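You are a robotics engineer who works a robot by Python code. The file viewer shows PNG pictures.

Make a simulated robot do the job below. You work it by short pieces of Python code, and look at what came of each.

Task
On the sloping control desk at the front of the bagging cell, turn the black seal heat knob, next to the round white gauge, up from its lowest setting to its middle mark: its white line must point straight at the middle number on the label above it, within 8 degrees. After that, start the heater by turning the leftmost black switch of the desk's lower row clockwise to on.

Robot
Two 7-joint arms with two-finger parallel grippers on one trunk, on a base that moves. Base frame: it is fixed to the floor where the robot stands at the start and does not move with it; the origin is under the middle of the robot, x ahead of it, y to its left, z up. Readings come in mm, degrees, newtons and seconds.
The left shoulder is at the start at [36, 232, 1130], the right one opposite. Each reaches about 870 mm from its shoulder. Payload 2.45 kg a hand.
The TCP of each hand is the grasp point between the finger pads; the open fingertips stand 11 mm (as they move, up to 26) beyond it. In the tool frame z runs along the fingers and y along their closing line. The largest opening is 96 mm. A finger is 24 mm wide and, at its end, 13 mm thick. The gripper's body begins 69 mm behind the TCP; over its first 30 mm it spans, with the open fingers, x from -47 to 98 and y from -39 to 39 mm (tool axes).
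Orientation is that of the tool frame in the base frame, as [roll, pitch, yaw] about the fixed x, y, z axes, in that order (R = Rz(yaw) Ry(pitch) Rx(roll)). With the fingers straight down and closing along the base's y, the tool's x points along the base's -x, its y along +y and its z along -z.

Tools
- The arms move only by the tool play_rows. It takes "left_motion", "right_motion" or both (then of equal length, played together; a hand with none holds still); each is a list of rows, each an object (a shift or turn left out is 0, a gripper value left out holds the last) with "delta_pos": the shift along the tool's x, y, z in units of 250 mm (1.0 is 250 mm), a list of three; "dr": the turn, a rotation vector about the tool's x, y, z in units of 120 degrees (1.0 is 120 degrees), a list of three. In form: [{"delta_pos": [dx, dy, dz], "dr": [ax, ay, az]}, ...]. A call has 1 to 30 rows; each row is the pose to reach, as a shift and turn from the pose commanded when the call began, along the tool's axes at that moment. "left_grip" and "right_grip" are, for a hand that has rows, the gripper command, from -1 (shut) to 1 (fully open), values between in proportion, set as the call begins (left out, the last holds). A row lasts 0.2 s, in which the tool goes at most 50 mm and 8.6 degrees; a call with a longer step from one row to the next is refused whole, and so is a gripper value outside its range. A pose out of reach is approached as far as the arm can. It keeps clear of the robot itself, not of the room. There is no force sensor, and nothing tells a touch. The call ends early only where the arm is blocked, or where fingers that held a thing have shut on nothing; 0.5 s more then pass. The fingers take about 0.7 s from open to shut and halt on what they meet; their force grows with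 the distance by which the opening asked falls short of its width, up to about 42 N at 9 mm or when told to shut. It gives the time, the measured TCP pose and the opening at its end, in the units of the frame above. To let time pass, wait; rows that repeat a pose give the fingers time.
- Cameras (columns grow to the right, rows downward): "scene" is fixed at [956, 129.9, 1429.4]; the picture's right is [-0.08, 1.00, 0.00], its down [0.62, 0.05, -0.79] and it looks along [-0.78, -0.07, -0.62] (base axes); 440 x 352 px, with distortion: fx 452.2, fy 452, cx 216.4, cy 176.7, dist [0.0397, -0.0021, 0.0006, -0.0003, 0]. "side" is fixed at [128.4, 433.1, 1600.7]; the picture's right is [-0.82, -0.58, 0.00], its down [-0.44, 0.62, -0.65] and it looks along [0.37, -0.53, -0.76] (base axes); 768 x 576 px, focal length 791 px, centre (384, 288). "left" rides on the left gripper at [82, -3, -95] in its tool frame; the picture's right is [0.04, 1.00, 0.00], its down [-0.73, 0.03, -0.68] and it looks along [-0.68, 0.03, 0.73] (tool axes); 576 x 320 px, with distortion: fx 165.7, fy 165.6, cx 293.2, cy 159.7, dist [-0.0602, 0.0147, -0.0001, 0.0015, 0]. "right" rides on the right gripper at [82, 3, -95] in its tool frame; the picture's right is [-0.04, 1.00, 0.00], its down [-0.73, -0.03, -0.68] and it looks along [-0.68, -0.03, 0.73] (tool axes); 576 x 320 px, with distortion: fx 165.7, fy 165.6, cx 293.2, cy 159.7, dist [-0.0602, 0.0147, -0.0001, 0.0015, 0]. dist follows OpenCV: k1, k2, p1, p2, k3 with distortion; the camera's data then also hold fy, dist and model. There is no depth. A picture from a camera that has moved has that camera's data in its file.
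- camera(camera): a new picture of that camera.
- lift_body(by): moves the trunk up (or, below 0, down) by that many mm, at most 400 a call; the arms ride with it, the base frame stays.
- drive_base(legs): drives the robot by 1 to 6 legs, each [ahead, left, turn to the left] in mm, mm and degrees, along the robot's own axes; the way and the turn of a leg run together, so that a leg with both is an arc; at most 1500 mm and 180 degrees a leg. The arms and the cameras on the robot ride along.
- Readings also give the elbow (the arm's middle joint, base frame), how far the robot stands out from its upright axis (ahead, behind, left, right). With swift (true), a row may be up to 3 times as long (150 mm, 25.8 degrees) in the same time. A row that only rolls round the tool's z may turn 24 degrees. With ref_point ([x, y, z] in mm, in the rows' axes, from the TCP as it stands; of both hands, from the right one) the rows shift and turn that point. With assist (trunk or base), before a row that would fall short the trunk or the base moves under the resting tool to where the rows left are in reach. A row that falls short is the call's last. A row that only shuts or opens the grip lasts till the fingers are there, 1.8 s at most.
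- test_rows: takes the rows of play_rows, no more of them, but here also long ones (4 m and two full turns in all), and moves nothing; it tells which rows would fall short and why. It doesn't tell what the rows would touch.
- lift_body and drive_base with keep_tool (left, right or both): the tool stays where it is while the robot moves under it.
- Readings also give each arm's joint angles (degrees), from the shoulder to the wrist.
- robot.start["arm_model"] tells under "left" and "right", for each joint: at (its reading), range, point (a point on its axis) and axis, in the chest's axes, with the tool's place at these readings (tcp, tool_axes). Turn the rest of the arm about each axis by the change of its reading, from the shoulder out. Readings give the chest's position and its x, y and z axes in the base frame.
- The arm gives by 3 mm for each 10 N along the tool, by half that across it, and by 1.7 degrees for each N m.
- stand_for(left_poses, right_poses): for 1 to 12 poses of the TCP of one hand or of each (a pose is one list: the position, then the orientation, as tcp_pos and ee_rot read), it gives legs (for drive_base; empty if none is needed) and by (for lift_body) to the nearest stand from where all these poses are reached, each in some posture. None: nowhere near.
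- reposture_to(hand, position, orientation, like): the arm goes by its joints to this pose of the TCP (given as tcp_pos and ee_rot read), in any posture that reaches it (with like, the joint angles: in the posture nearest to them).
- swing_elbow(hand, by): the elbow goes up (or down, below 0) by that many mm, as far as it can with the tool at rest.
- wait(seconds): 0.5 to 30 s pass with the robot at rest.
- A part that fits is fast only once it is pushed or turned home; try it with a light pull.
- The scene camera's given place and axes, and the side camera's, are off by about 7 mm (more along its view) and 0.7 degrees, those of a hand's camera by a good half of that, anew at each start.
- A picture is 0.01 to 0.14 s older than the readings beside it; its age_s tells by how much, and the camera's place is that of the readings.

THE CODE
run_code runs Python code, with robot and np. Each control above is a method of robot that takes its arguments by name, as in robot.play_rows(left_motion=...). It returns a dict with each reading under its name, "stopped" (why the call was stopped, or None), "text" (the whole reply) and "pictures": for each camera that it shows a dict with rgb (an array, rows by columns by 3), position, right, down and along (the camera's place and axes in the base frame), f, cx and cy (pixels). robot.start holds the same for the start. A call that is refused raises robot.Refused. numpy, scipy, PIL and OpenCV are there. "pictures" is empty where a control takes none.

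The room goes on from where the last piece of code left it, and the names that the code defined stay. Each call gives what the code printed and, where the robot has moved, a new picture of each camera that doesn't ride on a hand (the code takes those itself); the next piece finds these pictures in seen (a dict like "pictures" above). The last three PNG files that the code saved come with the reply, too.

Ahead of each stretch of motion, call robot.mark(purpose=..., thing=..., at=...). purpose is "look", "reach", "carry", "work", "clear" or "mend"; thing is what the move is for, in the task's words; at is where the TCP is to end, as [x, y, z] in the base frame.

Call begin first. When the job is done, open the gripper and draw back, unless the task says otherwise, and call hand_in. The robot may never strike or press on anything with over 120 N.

Request:
begin()

```text
The code runs in /workdir/runs/start0.
t: 0.0
left_tcp_pos: [444.6, 303.3, 1151.0]
left_ee_rot: [179.9, -0.1, 179.9]
left_finger_gap: 96.2
left_joint angles: [-24.5, 131.4, 46.3, 100.6, 126.4, -91.6, 37.5]
left_elbow: [172.0, 472.9, 1332.2]
right_tcp_pos: [477.2, -142.3, 1087.5]
right_ee_rot: [180.0, 0.0, 180.0]
right_finger_gap: 96.2
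right_joint angles: [113.7, 36.4, -87.8, 99.0, -72.4, 100.7, -115.3]
right_elbow: [314.9, -412.5, 1228.3]
trunk travel left (down, up): [-298.0, 269.0]
robot x, y, heading: [0.6, 2.1, 0.2]
stands out: [528.0, 306.0, 558.0, 477.0]
chest position: [20.2, 1.4, 1129.6]
chest axes: [[0.9967, -0.0001, -0.0815], [0.0, 1.0, -0.0009], [0.0815, 0.0009, 0.9967]]
at 0 s; pictures: scene, side
```

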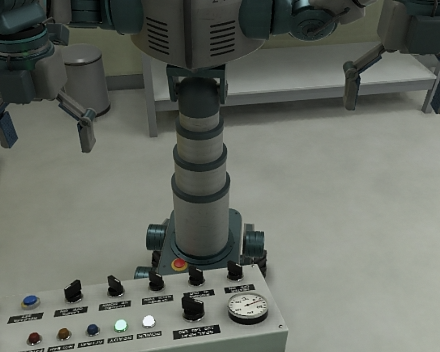

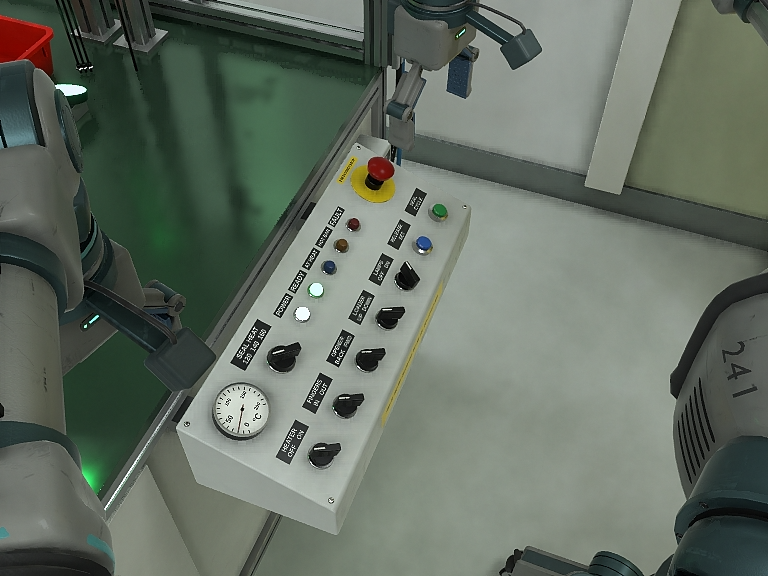

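```python
from PIL import Image
import cv2
print(robot.start.keys())
print(robot.start['arm_model'])
P={}
for c in ['scene','side','left','right']:
    r=robot.camera(camera=c)
    P[c]=r['pictures'][c]
    print(c,{k:v for k,v in P[c].items() if k!='rgb'})
def crop(p,box,s,name):
    im=Image.fromarray(np.array(p['rgb'],dtype=np.uint8)).crop(box)
    im=im.resize((im.width*s,im.height*s),Image.BICUBIC); im.save(name)
crop(P['side'],(170,300,410,540),5,'a.png')
crop(P['scene'],(100,242,300,352),6,'b.png')
crop(P['left'],(0,0,576,320),2,'c.png')
```

```text
dict_keys(['stopped', 'text', 't', 'left_tcp_pos', 'left_ee_rot', 'left_finger_gap', 'left_joint angles', 'left_elbow', 'right_tcp_pos', 'right_ee_rot', 'right_finger_gap', 'right_joint angles', 'right_elbow', 'trunk travel left (down, up)', 'robot x, y, heading', 'stands out', 'chest position', 'chest axes', 'pictures', 'arm_model'])
{'left': {'at': [-24.54, 131.43, 46.34, 100.59, 126.38, -91.64, 37.52], 'range': [[-66.0, 170.0], [-23.0, 147.0], [-147.0, 147.0], [2.0, 144.0], [-164.0, 164.0], [-115.0, 115.0], [-172.0, 172.0]], 'point': [[15.3, 160.4, 1.1], [15.3, 231.4, 1.2], [43.3, 308.6, 63.3], [134.7, 474.0, 214.7], [227.5, 432.1, 243.6], [397.2, 301.0, 264.1], [401.9, 301.1, 209.3]], 'axis': [[0.0001, -1.0, -0.0009], [0.9113, 0.0004, -0.4117], [-0.2723, -0.7493, -0.6036], [0.4462, 0.4574, -0.7692], [-0.7879, 0.6084, -0.0953], [-0.6063, -0.7935, -0.0525], [-0.085, -0.001, 0.9964]], 'slides': [False, False, False, False, False, False, False], 'tcp': [414.8, 301.2, 58.3], 'tool_axes': [[-0.9964, -0.0005, -0.085], [-0.0006, 1.0, 0.0009], [0.085, 0.001, -0.9964]]}, 'right': {'at': [113.72, 36.36, -87.79, 99.04, -72.42, 100.66, -115.26], 'range': [[-66.0, 170.0], [-23.0, 147.0], [-147.0, 147.0], [2.0, 144.0], [-164.0,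 164.0], [-115.0, 115.0], [-172.0, 172.0]], 'point': [[15.3, -162.4, 0.8], [15.3, -233.4, 0.8], [91.1, -294.4, 34.4], [283.9, -412.4, 121.2], [349.4, -336.4, 154.9], [436.4, -145.2, 202.6], [441.0, -145.1, 147.8]], 'axis': [[0.0001, -1.0, -0.0009], [0.4061, 0.0008, -0.9138], [0.736, -0.5931, 0.3265], [-0.4266, -0.0318, 0.9039], [0.4035, 0.8877, 0.2217], [-0.9005, 0.4282, -0.0758], [0.0847, 0.0019, -0.9964]], 'slides': [False, False, False, False, False, False, False], 'tcp': [453.9, -144.8, -3.3], 'tool_axes': [[-0.9964, 0.0017, -0.0847], [0.0016, 1.0, 0.002], [0.0847, 0.0019, -0.9964]]}}
scene {'position': array([ 956. ,  129.9, 1429.4]), 'right': array([-0.0832,  0.9965,  0.    ]), 'down': array([ 0.6174,  0.0516, -0.785 ]), 'along': array([-0.7822, -0.0653, -0.6195]), 'f': 452.2, 'cx': 216.4, 'cy': 176.7, 'fy': 452.0, 'dist': array([ 0.0397, -0.0021,  0.0006, -0.0003,  0.    ]), 'model': 'radial', 'age_s': 0.028}
side {'position': array([ 128.4,  433.1, 1600.7]), 'right': array([-0.817 , -0.5766,  0.    ]), 'down': array([-0.4386,  0.6214, -0.6492]), 'along': array([ 0.3743, -0.5304, -0.7606]), 'f': 791.3, 'cx': 384.0, 'cy': 288.0, 'age_s': 0.04}
left {'position': array([ 361.7,  300.9, 1246.3]), 'right': array([-0.0403,  0.9992, -0.0025]), 'down': array([0.7342, 0.0314, 0.6783]), 'along': array([ 0.6778,  0.0256, -0.7348]), 'f': 165.7, 'cx': 293.2, 'cy': 159.7, 'fy': 165.6, 'dist': array([-0.0602,  0.0147, -0.0001,  0.0015,  0.    ]), 'model': 'radial', 'age_s': 0.045}
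right {'position': array([ 396. , -140.5, 1181.9]), 'right': array([4.070e-02, 9.991e-01, 4.000e-04]), 'down': array([ 0.7349, -0.0302,  0.6775]), 'along': array([ 0.677 , -0.0273, -0.7355]), 'f': 165.7, 'cx': 293.2, 'cy': 159.7, 'fy': 165.6, 'dist': array([-0.0602,  0.0147, -0.0001,  0.0015,  0.    ]), 'model': 'radial', 'age_s': 0.033}
at 0 s; pictures: a.png, b.png, c.png
```

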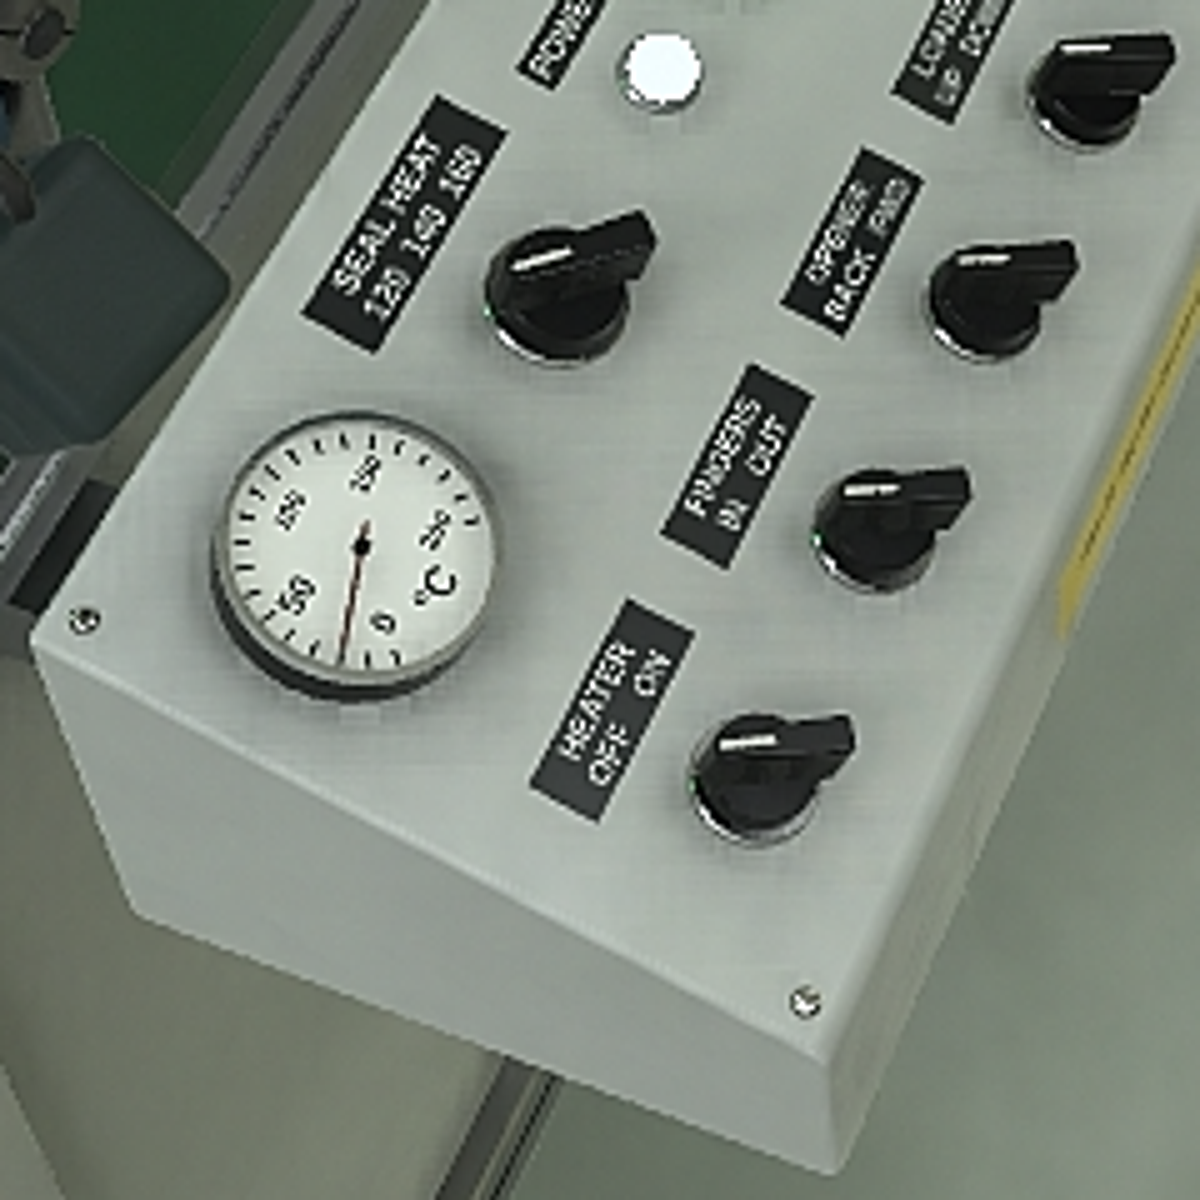

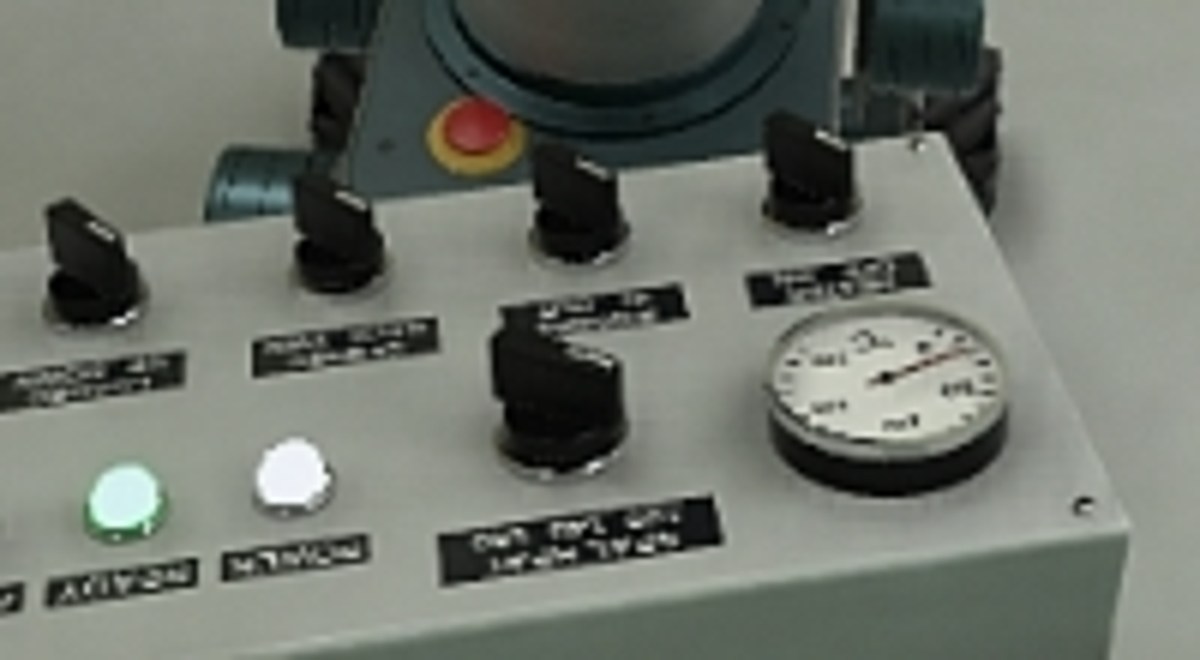

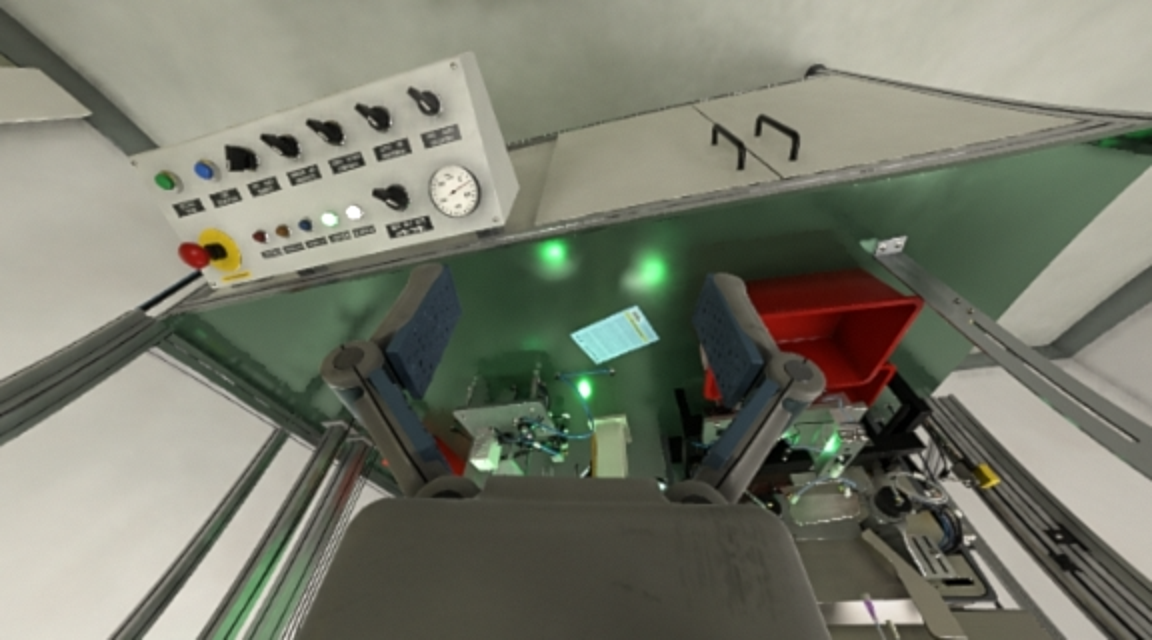

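```python
crop(P['side'],(270,130,490,350),5,'a.png')
crop(P['scene'],(0,262,200,352),6,'b.png')
crop(P['right'],(0,0,576,320),2,'c.png')
```

```text
at 0 s; pictures: a.png, b.png, c.png
```

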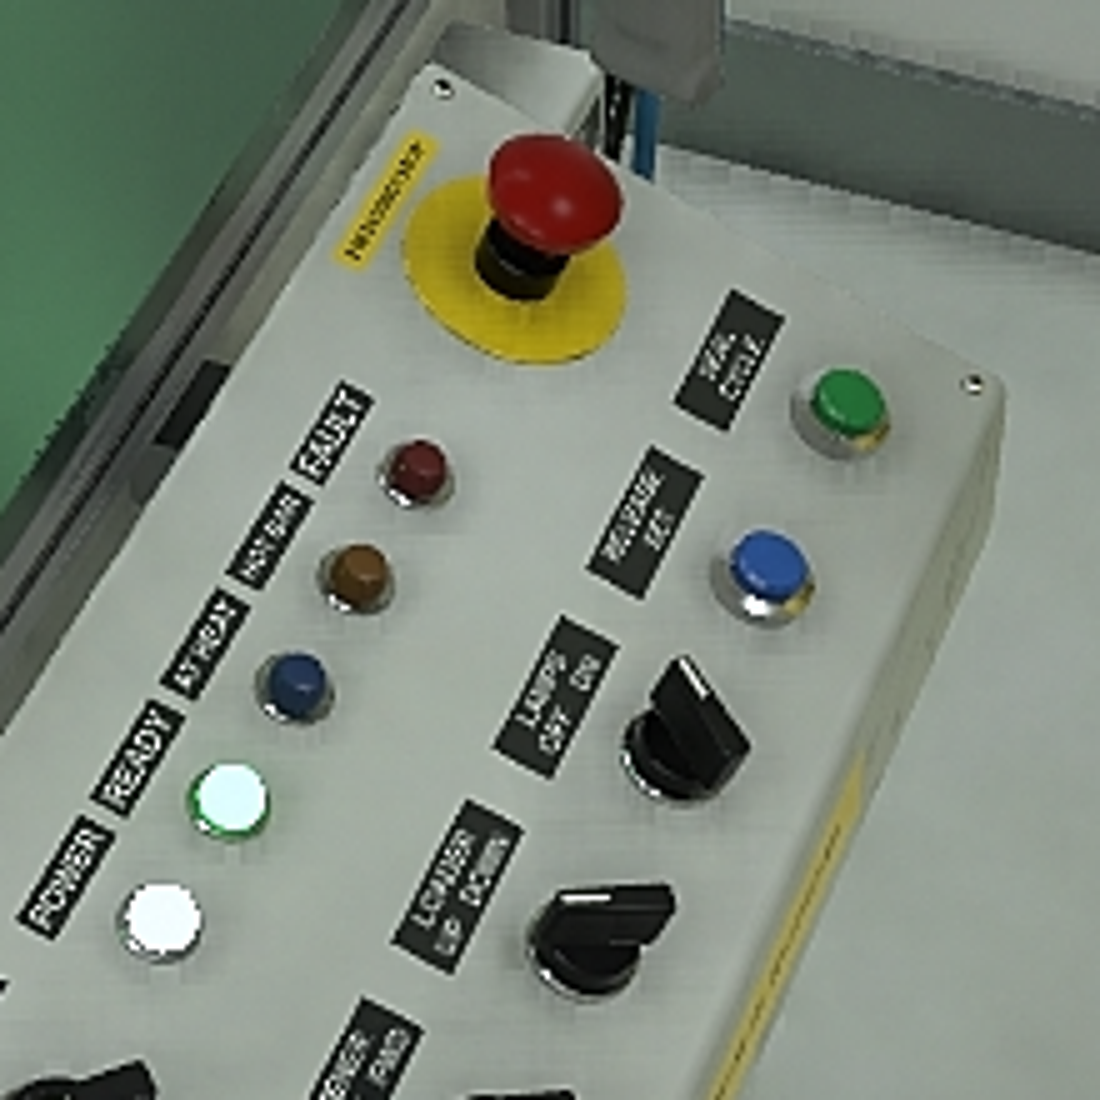

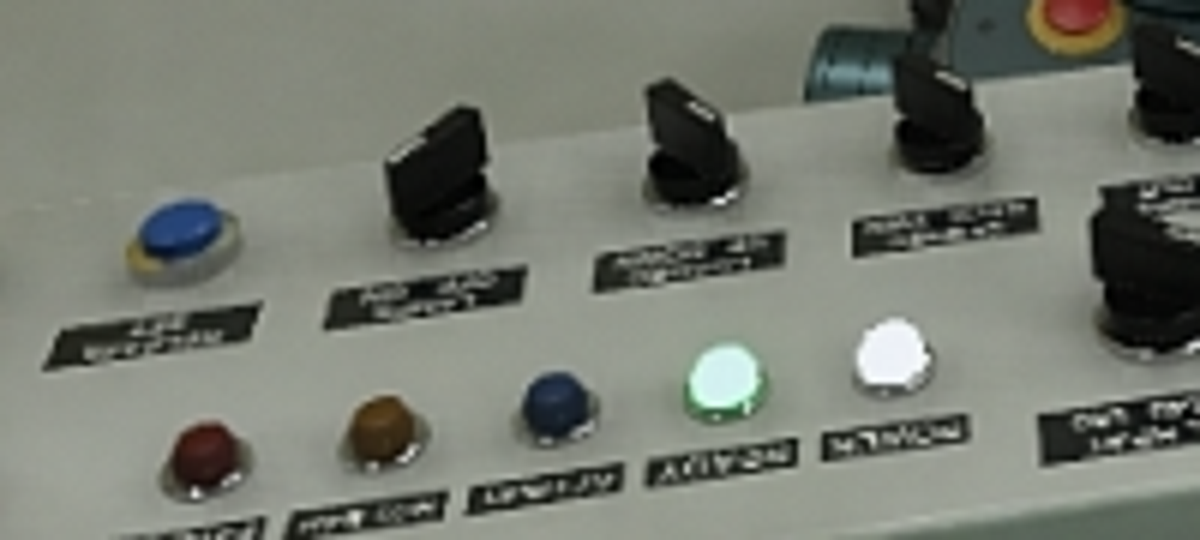

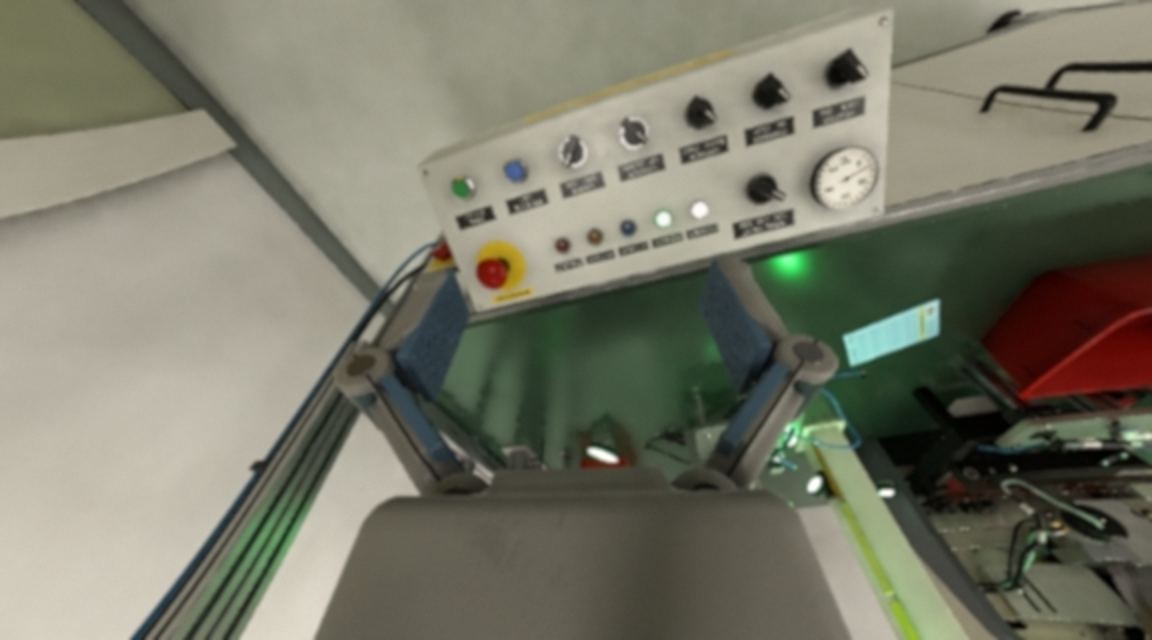

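```python
from scipy.spatial.transform import Rotation as Rot
from scipy.optimize import least_squares
np.set_printoptions(precision=2,suppress=True,linewidth=160)
def K(p): return np.array([[p['f'],0,p['cx']],[0,p.get('fy',p['f']),p['cy']],[0,0,1.]])
def D(p): return np.array(p.get('dist',np.zeros(5)),float)
def Rc(p):
    M=np.array([p['right'],p['down'],p['along']],float).T
    u,s,vt=np.linalg.svd(M); return u@vt
def ray(p,uv):
    x=cv2.undistortPointsIter(np.array([[uv]],float),K(p),D(p),None,None,(3,100,1e-9))[0,0]
    d=Rc(p)@np.array([x[0],x[1],1]); return np.array(p['position'],float),d/np.linalg.norm(d)
def proj(p,X):
    X=np.atleast_2d(X); Xc=(X-p['position'])@Rc(p)
    return cv2.projectPoints(Xc.astype(float),np.zeros(3),np.zeros(3),K(p),D(p))[0][:,0]
def tri(obs):
    A=np.zeros((3,3));b=np.zeros(3)
    rs=[ray(p,uv) for p,uv in obs]
    for o,d in rs:
        M=np.eye(3)-np.outer(d,d);A+=M;b+=M@o
    X=np.linalg.solve(A,b)
    return X,[float(np.linalg.norm(np.cross(X-o,d))) for o,d in rs]
# continuous coords with pixel edges at integers
sa=lambda x,y:(170+x/5,300+y/5); sb=lambda x,y:(270+x/5,130+y/5)
ca=lambda x,y:(100+x/6,242+y/6); cb=lambda x,y:(x/6,262+y/6)
h=lambda x,y:(x/2,y/2)
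F={
'scrTL':dict(side=sa(84,620),scene=ca(1085,506),left=h(495,219),right=h(877,210)),
'scrBL':dict(side=sa(805,1001),scene=ca(918,146),left=h(454,66),right=h(882,21)),
'scrTR':dict(side=sb(443,88)),
'scrBR':dict(side=sb(973,384),left=h(136,162),right=h(426,173)),
'sealTL':dict(side=sa(301,315),scene=ca(724,545)),
'sealBL':dict(side=sa(375,354),scene=ca(715,494)),
'sealTR':dict(side=sa(439,94),scene=ca(441,587)),
'sealBR':dict(side=sa(509,131),scene=ca(438,535)),
'heatTL':dict(side=sa(528,786),scene=ca(931,286)),
'heatBL':dict(side=sa(599,823),scene=ca(918,251)),
'heatTR':dict(side=sa(628,598),scene=ca(752,308)),
'heatBR':dict(side=sa(696,633),scene=ca(745,273)),
'openTL':dict(side=sa(779,304),scene=ca(440,351)),
'openBL':dict(side=sa(843,338),scene=ca(437,316)),
'openTR':dict(side=sa(863,146),scene=ca(251,378)),
'openBR':dict(side=sa(925,180),scene=ca(253,341)),
'relTL':dict(side=sb(585,568),scene=cb(249,338)),
'relBL':dict(side=sb(641,599),scene=cb(264,301)),
'relTR':dict(side=sb(653,446),scene=cb(41,370)),
'relBR':dict(side=sb(705,475),scene=cb(61,331)),
'gauge':dict(side=sa(362,545),scene=ca(886,378),left=h(455,191),right=h(846,179)),
'power':dict(side=sb(162,918),scene=ca(293,472),left=h(354,213),right=h(700,209)),
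'blue':dict(side=sb(770,562),scene=cb(181,226),left=h(203,169),right=h(514,171)),
'sealW0':dict(side=sa(513,267),scene=ca(611,361)),
'sealW1':dict(side=sa(566,252),scene=ca(568,346)),
'heatW0':dict(side=sa(721,745),scene=ca(840,146)),
'heatW1':dict(side=sa(776,740),scene=ca(816,130)),
}
X={}
for k,o in F.items():
    if len(o)<2: continue
    X[k],e=tri([(P[c],uv) for c,uv in o.items()])
    s=''
    if 'scene' in o and len(o)>2: s=tri([(P[c],o[c]) for c in ['side','scene']])
    print(k,X[k],np.array(e),s)
pl=[k for k in X if k[:3] in('scr','ope','rel') or k[-2:] in('TL','BL','TR','BR')]
A=np.array([X[k] for k in pl]);c0=A.mean(0);u,s,vt=np.linalg.svd(A-c0);print(c0,vt,(A-c0)@vt[2])
```

```text
scrTL [562.99 187.62 837.47] [4.65 6.42 0.78 7.14] (array([563.31, 191.3 , 846.08]), [0.3848958206364207, 0.38489582063645544])
scrBL [400.36 146.12 775.59] [2.81 7.35 1.99 7.52] (array([400.56, 150.15, 784.5 ]), [0.9700849497561997, 0.970084949756134])
scrBR [ 524.82 -341.66  772.04] [4.99 3.56 1.7 ] 
sealTL [580.37 103.81 845.03] [1.06 1.06] 
sealBL [562.48  99.89 839.03] [1.46 1.46] 
sealTR [596.97  37.01 845.65] [1.79 1.79] 
sealBR [579.34  32.88 839.52] [2.01 2.01] 
heatTL [473.27 154.06 810.72] [0.74 0.74] 
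heatBL [456.93 150.21 805.16] [0.96 0.96] 
heatTR [485.34 104.61 811.49] [0.99 0.99] 
heatBR [469.21 101.11 806.14] [1.54 1.54] 
openTL [507.07  20.74 812.67] [1.38 1.38] 
openBL [491.11  16.78 806.6 ] [1.61 1.61] 
openTR [519.51 -28.95 812.76] [1.81 1.81] 
openBR [503.29 -32.67 806.8 ] [1.99 1.99] 
relTL [ 557.22 -179.05  815.74] [2.37 2.37] 
relBL [ 541.52 -183.11  809.17] [2.64 2.64] 
relTR [ 569.27 -229.22  814.69] [2.77 2.77] 
relBR [ 553.94 -232.78  808.95] [2.9 2.9] 
gauge [527.96 137.95 833.71] [4.36 6.8  1.78 7.52] (array([528.14, 141.45, 843.08]), [1.0370072949357365, 1.0370072949356584])
power [562.43 -11.6  827.61] [4.79 6.5  2.17 7.79] (array([563.  ,  -6.12, 836.42]), [1.4685073352175069, 1.4685073352174498])
blue [ 518.59 -220.3   802.01] [5.28 4.98 4.56 5.98] (array([ 520.1 , -214.7 ,  809.52]), [2.7871804885590548, 2.787180488559126])
sealW0 [540.86  72.27 859.7 ] [1.17 1.17] 
sealW1 [535.18  60.61 856.87] [1.23 1.23] 
heatW0 [438.42 127.06 825.99] [0.39 0.39] 
heatW1 [430.46 119.05 823.5 ] [1.29 1.29] 
[522.9   -3.82 814.49] [[-0.13  0.99  0.04]
 [ 0.93  0.1   0.37]
 [-0.36 -0.08  0.93]] [ -8.98  -4.77 -11.95  -1.18  -0.03  -0.98  -0.01   1.1    2.1    1.62   2.72   1.93   2.33   1.71   2.29   3.5    3.35   2.39   2.85]
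at 0 s; pictures: none, as the robot has not moved
```

```python
def adj(p,d):
    q=dict(p); R=Rc(p); q['position']=np.array(p['position'])+R@d[:3]
    R2=R@Rot.from_rotvec(np.radians(d[3:])).as_matrix()
    q['right'],q['down'],q['along']=R2.T; return q
def deskR(yaw,sl):
    y,s=np.radians([yaw,sl])
    r=np.array([np.sin(y),-np.cos(y),0]);up=np.array([np.cos(y)*np.cos(s),np.sin(y)*np.cos(s),np.sin(s)])
    return np.array([r,up,np.cross(r,up)]).T
cams=['scene','side','left','right']
keys=list(X.keys())+['scrTR']
X['scrTR']=X['scrTL']+X['scrBR']-X['scrBL']
pl=pl+['scrTR']
def res(v,off):
    d=v[:24].reshape(4,6);R=deskR(*v[24:26]);h0=v[26];Y=dict(zip(keys,v[27:].reshape(-1,3)))
    Q={c:adj(P[c],d[i]) for i,c in enumerate(cams)}
    r=[]
    for i,c in enumerate(cams):
        s=1 if i<2 else .55
        r+=list(d[i]/(s*np.array([4,4,6,.4,.4,.4])))
    for k in keys:
        for c,uv in F[k].items(): r+=list((proj(Q[c],Y[k])[0]-np.array(uv)+off)/.4)
    for k in pl: r.append((Y[k]@R[:,2]-h0-(1 if k[:3]=='scr' else 0))/.3)
    for a,b in [('scrTL','scrTR'),('scrBL','scrBR'),('heatTL','relTR'),('heatBL','relBR')]: r.append((Y[a]-Y[b])@R[:,1]/.4)
    for a,b in [('scrTL','scrBL'),('scrTR','scrBR')]: r.append((Y[a]-Y[b])@R[:,0]/.4)
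    return np.array(r)
v0=np.r_[np.zeros(24),14,20,590,np.concatenate([X[k] for k in keys])]
for off in [0.5,0]:
    s=least_squares(res,v0,args=(off,));v=s.x
    print(off,s.cost,v[:24].reshape(4,6),v[24:27])
Q={c:adj(P[c],v[6*i:6*i+6]) for i,c in enumerate(cams)}
Y=dict(zip(keys,v[27:].reshape(-1,3)));RD=deskR(*v[24:26]);O=Y['scrBL']-RD[:,2]*(Y['scrBL']@RD[:,2]-v[26])
for k in keys: print(k,Y[k],(Y[k]-O)@RD)
def rect(p,u0,u1,v0,v1,hh,s,O_=None,R_=None):
    O_=O if O_ is None else O_; R_=RD if R_ is None else R_
    us=u0+(np.arange(int((u1-u0)*s))+.5)/s; vs=v1-(np.arange(int((v1-v0)*s))+.5)/s
    U,V=np.meshgrid(us,vs);W=O_+np.stack([U,V,np.full_like(U,hh)],-1).reshape(-1,3)@R_.T
    uv=(proj(p,W)-.5).reshape(U.shape+(2,)).astype(np.float32)
    return cv2.remap(np.array(p['rgb'],np.uint8),uv[...,0],uv[...,1],cv2.INTER_CUBIC)
Image.fromarray(rect(Q['side'],-10,190,-10,190,0,5)).save('a.png')
def gam(a,g=.5): return (255*(np.array(a)/255.)**g).astype(np.uint8)
def cropg(p,box,s,g=.5):
    im=Image.fromarray(gam(p['rgb'],g)).crop(box)
    return np.array(im.resize((im.width*s,im.height*s),Image.BICUBIC))
Image.fromarray(np.vstack([np.hstack([cropg(P['side'],(258,332,308,382),12),cropg(P['side'],(298,428,348,478),12)]),np.hstack([cropg(P['scene'],(168,282,218,332),12),cropg(P['scene'],(210,246,260,296),12)])])).save('b.png')
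```

```text
0.5 22.335434895100317 [[-6.58  1.58 -4.74 -0.56 -0.07 -0.23]
 [ 1.38  0.15  6.9  -0.45  0.2  -0.05]
 [ 1.46 -0.82 -1.63  0.12  0.13 -0.12]
 [ 1.21  0.62 -0.99  0.03  0.09  0.19]] [ 14.16  20.15 574.62]
0 21.26358049693729 [[-5.98  1.43 -5.63 -0.51 -0.1  -0.23]
 [ 0.86  0.09  6.26 -0.41  0.12 -0.03]
 [ 1.08 -1.01 -1.53  0.12  0.12 -0.11]
 [ 1.28  0.55 -1.04  0.04  0.07  0.21]] [ 14.16  20.18 574.59]
scrTL [564.21 187.8  831.09] [ -0.2  180.57   0.86]
scrBL [399.94 146.14 768.76] [0.   0.   0.83]
scrBR [ 522.54 -339.83  768.89] [501.19   0.02   0.96]
sealTL [581.8   98.77 828.4 ] [ 90.43 175.2   -0.03]
sealBL [563.83  94.55 821.75] [ 90.13 155.58   0.09]
sealTR [598.79  30.51 828.29] [160.77 174.96  -0.06]
sealBR [581.03  26.15 821.67] [160.65 155.5    0.04]
heatTL [473.34 149.92 794.34] [14.3  76.49 -0.04]
heatBL [457.18 145.87 788.32] [14.27 58.78  0.06]
heatTR [485.83  99.51 794.32] [66.23 76.27  0.02]
heatBR [469.61  95.58 788.28] [66.07 58.53  0.12]
openTL [507.98  13.93 794.52] [154.63  76.85   0.03]
openBL [491.82   9.83 788.38] [154.65  59.08   0.02]
openTR [520.63 -36.79 794.4 ] [206.89  76.67  -0.03]
openBR [504.23 -40.67 788.23] [206.65  58.73  -0.01]
relTL [ 559.52 -190.92  794.6 ] [365.86  76.74   0.15]
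relBL [ 543.54 -194.86  788.46] [365.77  59.17   0.07]
relTR [ 572.04 -241.8   794.31] [418.26  76.34  -0.02]
relBR [ 556.13 -245.64  788.25] [418.09  58.89  -0.06]
gauge [528.95 137.21 827.04] [ 40.23 135.47  13.13]
power [564.58 -13.51 818.54] [195.08 130.35   5.95]
blue [ 521.55 -227.1   788.97] [391.65  31.93  10.62]
sealW0 [541.85  66.61 843.37] [111.83 136.63  30.1 ]
sealW1 [536.14  54.72 840.39] [121.96 127.67  30.21]
heatW0 [438.37 122.61 809.8 ] [32.22 43.74 28.48]
heatW1 [430.25 114.08 807.27] [38.5  33.51 29.54]
scrTR [ 686.84 -298.37  831.22] [501.19 180.56   1.  ]
at 0 s; pictures: a.png, b.png
```

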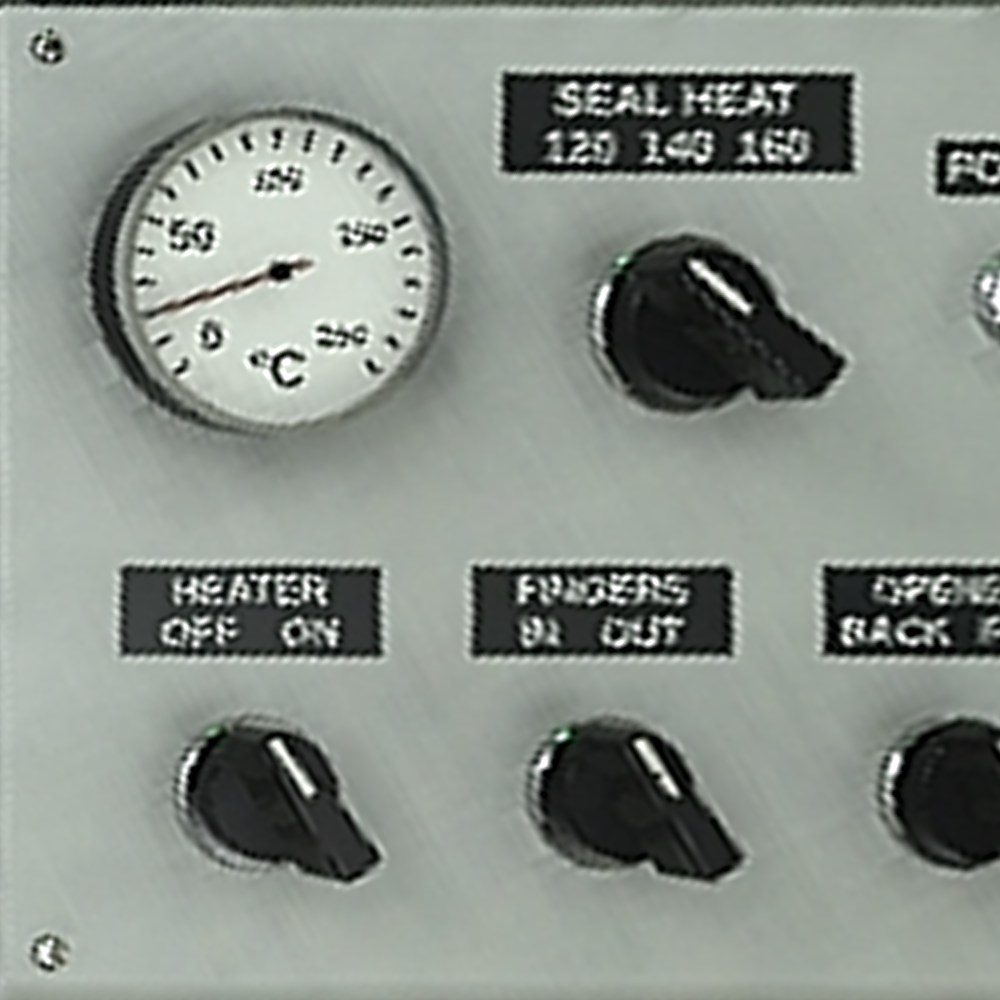

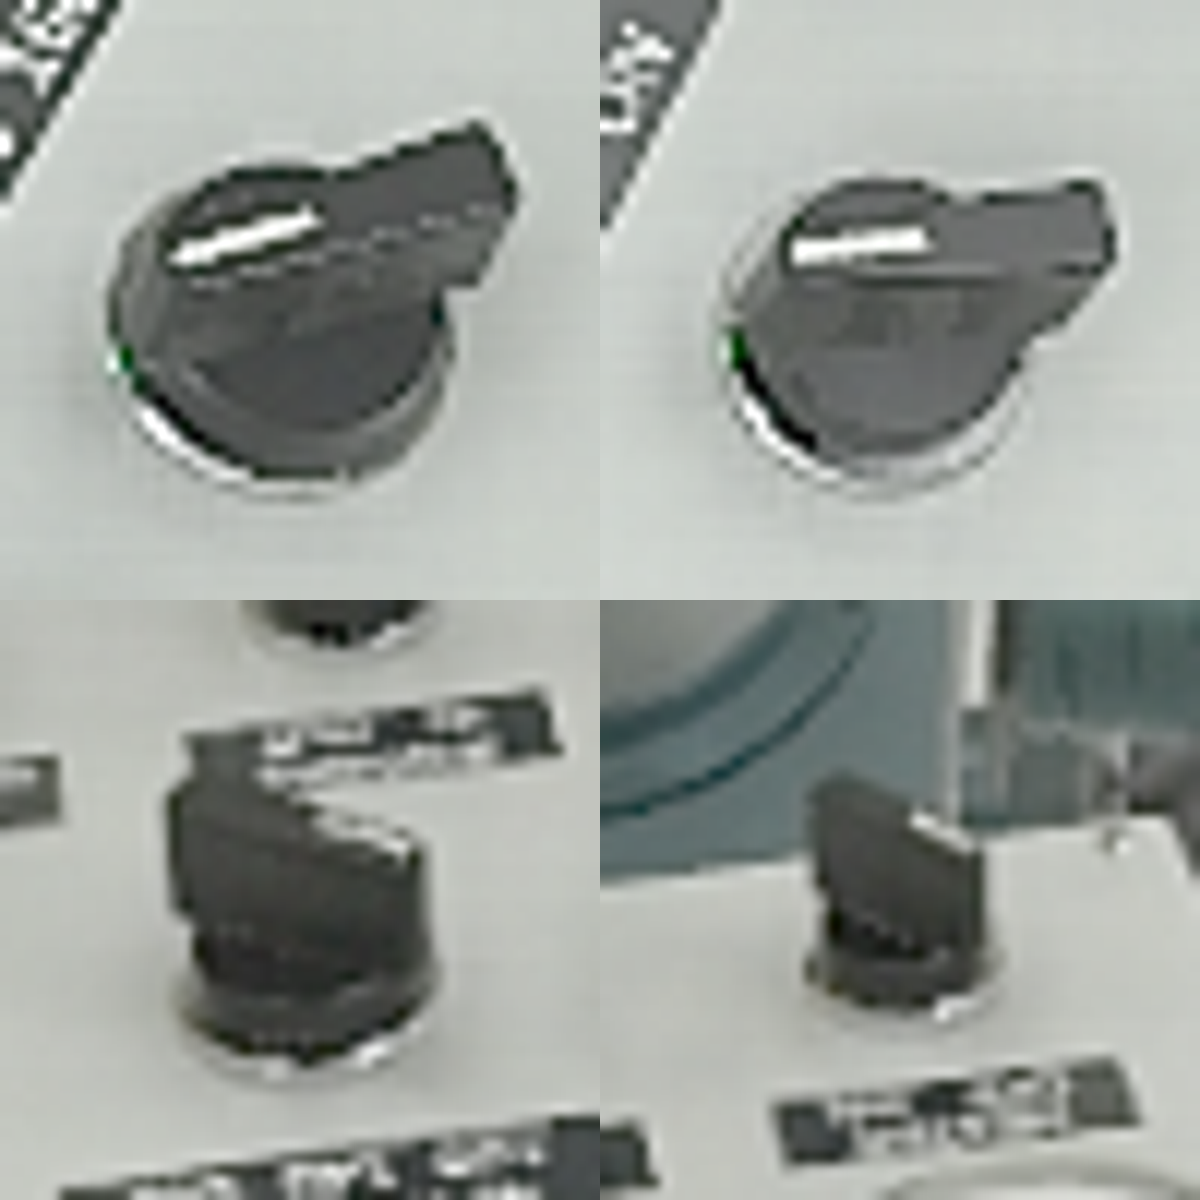

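```python
s=least_squares(res,v0,args=(.5,));v=s.x
Q={c:adj(P[c],v[6*i:6*i+6]) for i,c in enumerate(cams)};DC={c:v[6*i:6*i+6].copy() for i,c in enumerate(cams)}
Y=dict(zip(keys,v[27:].reshape(-1,3)));RD=deskR(*v[24:26]);O=Y['scrBL']-RD[:,2]*(Y['scrBL']@RD[:,2]-v[26])
for k in ['sealW0','sealW1','heatW0','heatW1']: print(k,Y[k],(Y[k]-O)@RD)
def onpl(p,uv,hh):
    o,d=ray(p,np.array(uv)-.5);n=RD[:,2];t=((O-o)@n+hh)/(d@n);return (o+t*d-O)@RD
def tile(p,c,hh,w=30,s=7,g=.5):
    im=gam(rect(p,c[0]-w,c[0]+w,c[1]-w,c[1]+w,hh,s),g).copy()
    cv2.line(im,(w*s,0),(w*s,2*w*s),(255,0,0),1);cv2.line(im,(0,w*s),(2*w*s,w*s),(255,0,0),1)
    for r in(10,20): cv2.circle(im,(w*s,w*s),r*s,(0,200,255),1)
    return im
C=[(125.5,124),(40.2,31),(321.5,31)]
Image.fromarray(np.vstack([np.hstack([tile(Q[cn],c,hh) for c in C]) for cn,hh in [('side',30),('side',1),('scene',30)]])).save('a.png')
def line_angle(p,c,hh,guess,thr=110):
    s=7;w=25;im=rect(p,c[0]-w,c[0]+w,c[1]-w,c[1]+w,hh,s).astype(float).mean(2)
    yy,xx=np.mgrid[:im.shape[0],:im.shape[1]];U=(xx+.5)/s-w;V=w-(yy+.5)/s
    a=np.radians(guess);al=U*np.sin(a)+V*np.cos(a);ac=U*np.cos(a)-V*np.sin(a)
    m=(al>1)&(al<19)&(abs(ac)<3.2);W=np.clip(im-thr,0,None)*m
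    mu=np.array([(U*W).sum(),(V*W).sum()])/W.sum()
    Z=np.stack([U-mu[0],V-mu[1]],-1).reshape(-1,2);Cv=(Z*W.reshape(-1,1)).T@Z
    e=np.linalg.eigh(Cv)[1][:,1];e*=np.sign(e[1]);return np.degrees(np.arctan2(e[0],e[1])),mu
print(line_angle(Q['side'],C[0],30,-45),line_angle(Q['side'],C[1],30,-30))
print(onpl(Q['side'],sb(682,657),29),onpl(Q['side'],sb(706,698),29))
```

```text
sealW0 [541.1   65.57 842.56] [111.87 136.63  30.14]
sealW1 [535.39  53.67 839.58] [122.   127.68  30.25]
heatW0 [437.59 121.58 809.02] [32.24 43.72 28.5 ]
heatW1 [429.46 113.04 806.49] [38.53 33.49 29.56]
(np.float64(-49.48800232009152), array([-8.46,  6.95])) (np.float64(-24.95964894955535), array([-5.97,  8.39]))
[331.11  44.04  29.  ] [322.74  33.47  29.  ]
at 0 s; pictures: a.png
```

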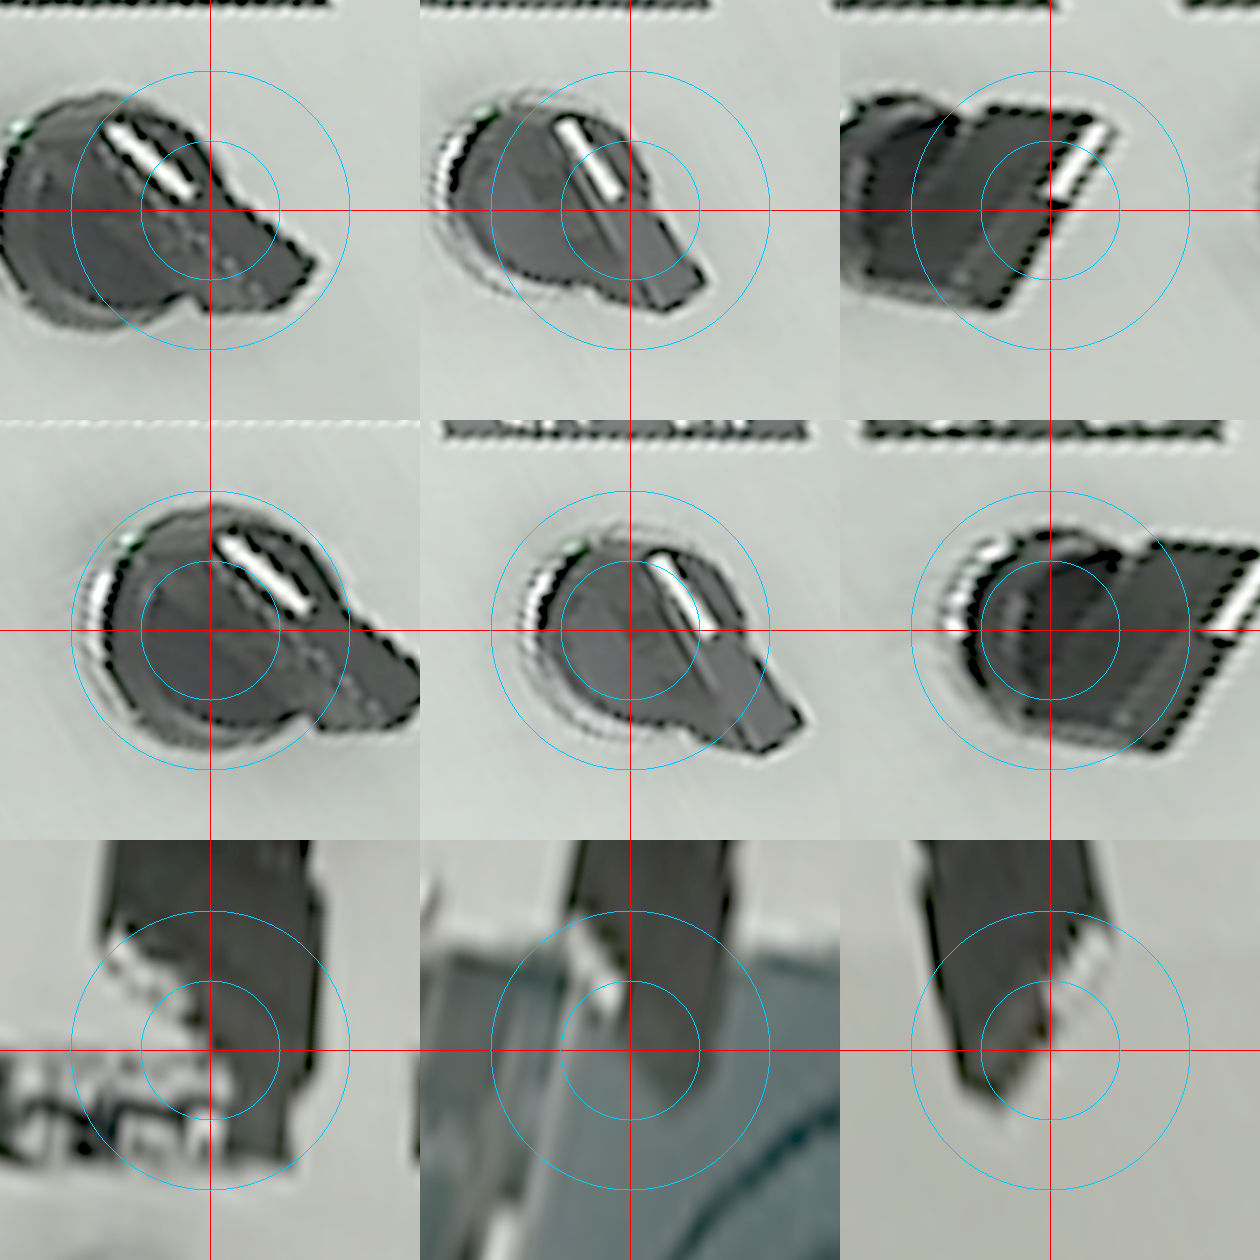

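```python
from scipy.spatial.transform import Slerp
def W(u,v_,hh): return O+RD@np.array([u,v_,hh])
def toolR(a):
    a=np.radians(a);pt=RD[:,0]*np.sin(a)+RD[:,1]*np.cos(a);z=-RD[:,2];x=-pt
    return np.array([x,np.cross(z,x),z]).T
def pose(r,hd='left'): return np.array(r[hd+'_tcp_pos'],float),Rot.from_euler('xyz',r[hd+'_ee_rot'],degrees=True).as_matrix()
def rows(c,poses):
    p0,R0=c
    return [dict(delta_pos=(R0.T@(p-p0)/250).tolist(),dr=(np.degrees(Rot.from_matrix(R0.T@R).as_rotvec())/120).tolist()) for p,R in poses]
def ease(n): 
    t=np.arange(1,n+1)/n; return t*t*(3-2*t)
def bez(pts,t):
    pts=[np.array(p,float) for p in pts]
    while len(pts)>1: pts=[(1-t)*a+t*b for a,b in zip(pts,pts[1:])]
    return pts[0]
def path(c,goal,n,via=()):
    sl=Slerp([0,1],Rot.from_matrix([c[1],goal[1]]))
    return [(bez([c[0],*via,goal[0]],t),sl(min(t,1)).as_matrix()) for t in ease(n)]
def steps(c,ps):
    a=[c]+ps
    return max(np.linalg.norm(x[0]-y[0]) for x,y in zip(a,a[1:])),max(np.degrees(Rot.from_matrix(x[1].T@y[1]).magnitude()) for x,y in zip(a,a[1:]))
SE=np.array([125.4,124.7]);HE=np.array([40.2,30.6])
cmd=pose(robot.start)
plan=[(W(*SE,85),toolR(-47)),(W(*SE,41),toolR(-47)),(W(*SE,41),toolR(0)),(W(*SE,85),toolR(0)),(W(*HE,85),toolR(-30)),(W(*HE,41),toolR(-30)),(W(*HE,41),toolR(32)),(W(*HE,160),toolR(32))]
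print([p for p,R in plan])
print(robot.test_rows(left_motion=rows(cmd,plan))['text'])
print(robot.test_rows(right_motion=rows(pose(robot.start,'right'),plan))['text'])
ps=path(cmd,plan[0],15,via=[W(*SE,190)+np.array([0,30,0])]);print(steps(cmd,ps))
print(robot.test_rows(left_motion=rows(cmd,ps))['text'])
for p,R in ps: print(p,p+R@np.array([100,0,-100]))
```

```text
[array([515.22,  45.08, 889.96]), array([529.91,  48.79, 848.65]), array([529.91,  48.79, 848.65]), array([515.22,  45.08, 889.96]), array([408.72, 106.09, 857.55]), array([423.42, 109.79, 816.24]), array([423.42, 109.79, 816.24]), array([383.67,  99.77, 927.96])]
left hand would fall short: row 1, 2, 3, 4, 5, 6, 7, 8 (row 1: joint 1, 2 at its end (1 is at the shoulder); short by 96.0 mm and 16.0 degrees; another posture of the arm reaches the last pose; with assist the robot looks for a place from which the rows are in reach)
every row is in reach
(np.float64(41.86793338221734), np.float64(6.4124421793691635))
left hand would fall short: row 9, 10, 11, 12, 13, 14, 15 (row 9: joint 1, 2 at its end (1 is at the shoulder); short by 24.0 mm and 4.0 degrees; another posture of the arm reaches the last pose; with assist the robot looks for a place from which the rows are in reach)
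[ 445.51  297.29 1146.87] [ 345.23  296.08 1246.59]
[ 448.05  280.77 1135.36] [ 346.63  276.11 1233.81]
[ 451.99  256.33 1117.9 ] [ 349.07  246.24 1214.37]
[ 457.06  226.78 1095.97] [ 352.75  209.58 1189.91]
[ 463.    194.89 1071.05] [ 357.83  169.21 1162.05]
[ 469.57  163.16 1044.54] [ 364.43  128.03 1132.35]
[ 476.5   133.64 1017.7 ] [ 372.51   88.55 1102.27]
[483.55 107.86 991.63] [ 381.9    52.77 1073.07]
[490.47  86.73 967.27] [ 392.23   22.09 1045.83]
[497.    70.56 945.37] [ 402.98   -2.75 1021.42]
[502.9   59.15 926.51] [ 413.48  -21.65 1000.5 ]
[507.92  51.82 911.15] [422.96 -35.02 983.56]
[511.81  47.65 899.69] [430.65 -43.63 970.98]
[514.32  45.66 892.48] [435.78 -48.39 963.1 ]
[515.22  45.08 889.96] [437.63 -49.92 960.35]
at 0 s; pictures: scene, side
```

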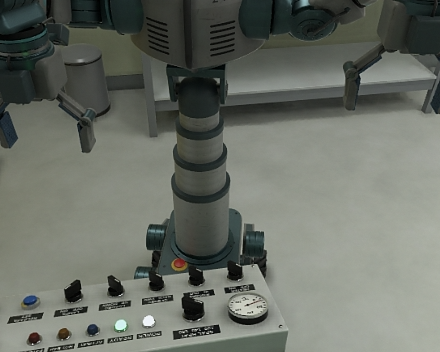

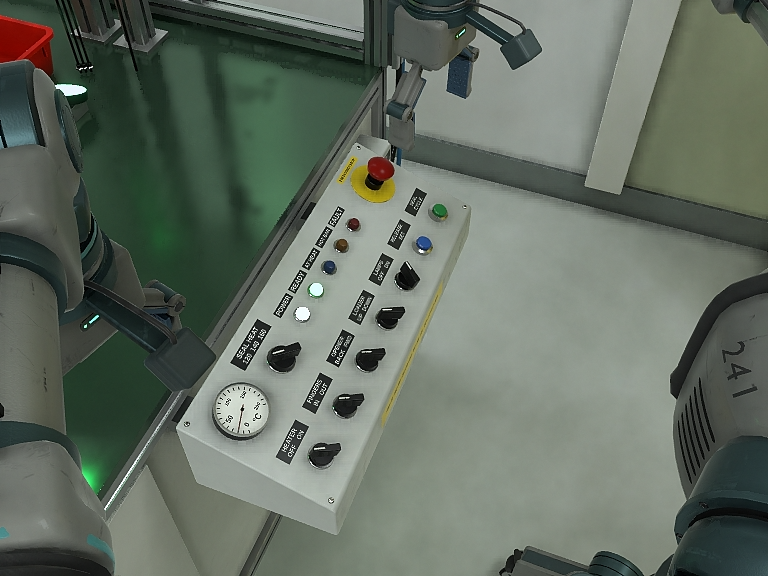

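```python
cmd=pose(robot.start,'right')
def show(r):
    print({k:r[k] for k in ['stopped','t','right_tcp_pos','right_ee_rot','right_finger_gap','right_joint angles','chest position','robot x, y, heading'] if k in r})
    p,R=pose(r,'right');x=-R[:,0]@RD
    print('desk',(p-O)@RD,'angle',np.degrees(np.arctan2(x[0],x[1])),'z',R[:,2]@RD)
def play(ps,grip=None):
    global cmd,last
    kw={} if grip is None else dict(right_grip=grip)
    last=robot.play_rows(right_motion=rows(cmd,ps),**kw);cmd=ps[-1];show(last);return last
goal=(W(*SE,80),toolR(-46))
ps=path(cmd,goal,13,via=[W(*SE,170)+np.array([0,-30,0])]);print(steps(cmd,ps))
t=robot.test_rows(right_motion=rows(cmd,ps+plan[1:]))['text'];print(t)
if t.startswith('every'):
    robot.mark(purpose='reach',thing='black seal heat knob',at=goal[0].tolist())
    play(ps,grip=-0.2)
    H1=robot.camera(camera='right')['pictures']['right']
    crop(H1,(143,40,443,290),4,'a.png')
```

```text
(np.float64(33.877410098889065), np.float64(7.271101145727101))
every row is in reach
{'stopped': None, 't': 3.7, 'right_tcp_pos': [515.8, 42.6, 887.2], 'right_ee_rot': [-165.2, 13.9, -118.4], 'right_finger_gap': 38.6, 'right_joint angles': [97.5, 13.2, -101.2, 97.2, -108.4, 72.8, -151.3], 'chest position': [20.2, 2.5, 1130.5], 'robot x, y, heading': [0.6, 2.1, 0.2]}
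desk [127.95 123.71  82.42] angle -45.64596113899609 z [ 0.  0. -1.]
at 4 s; pictures: scene, side, a.png
```

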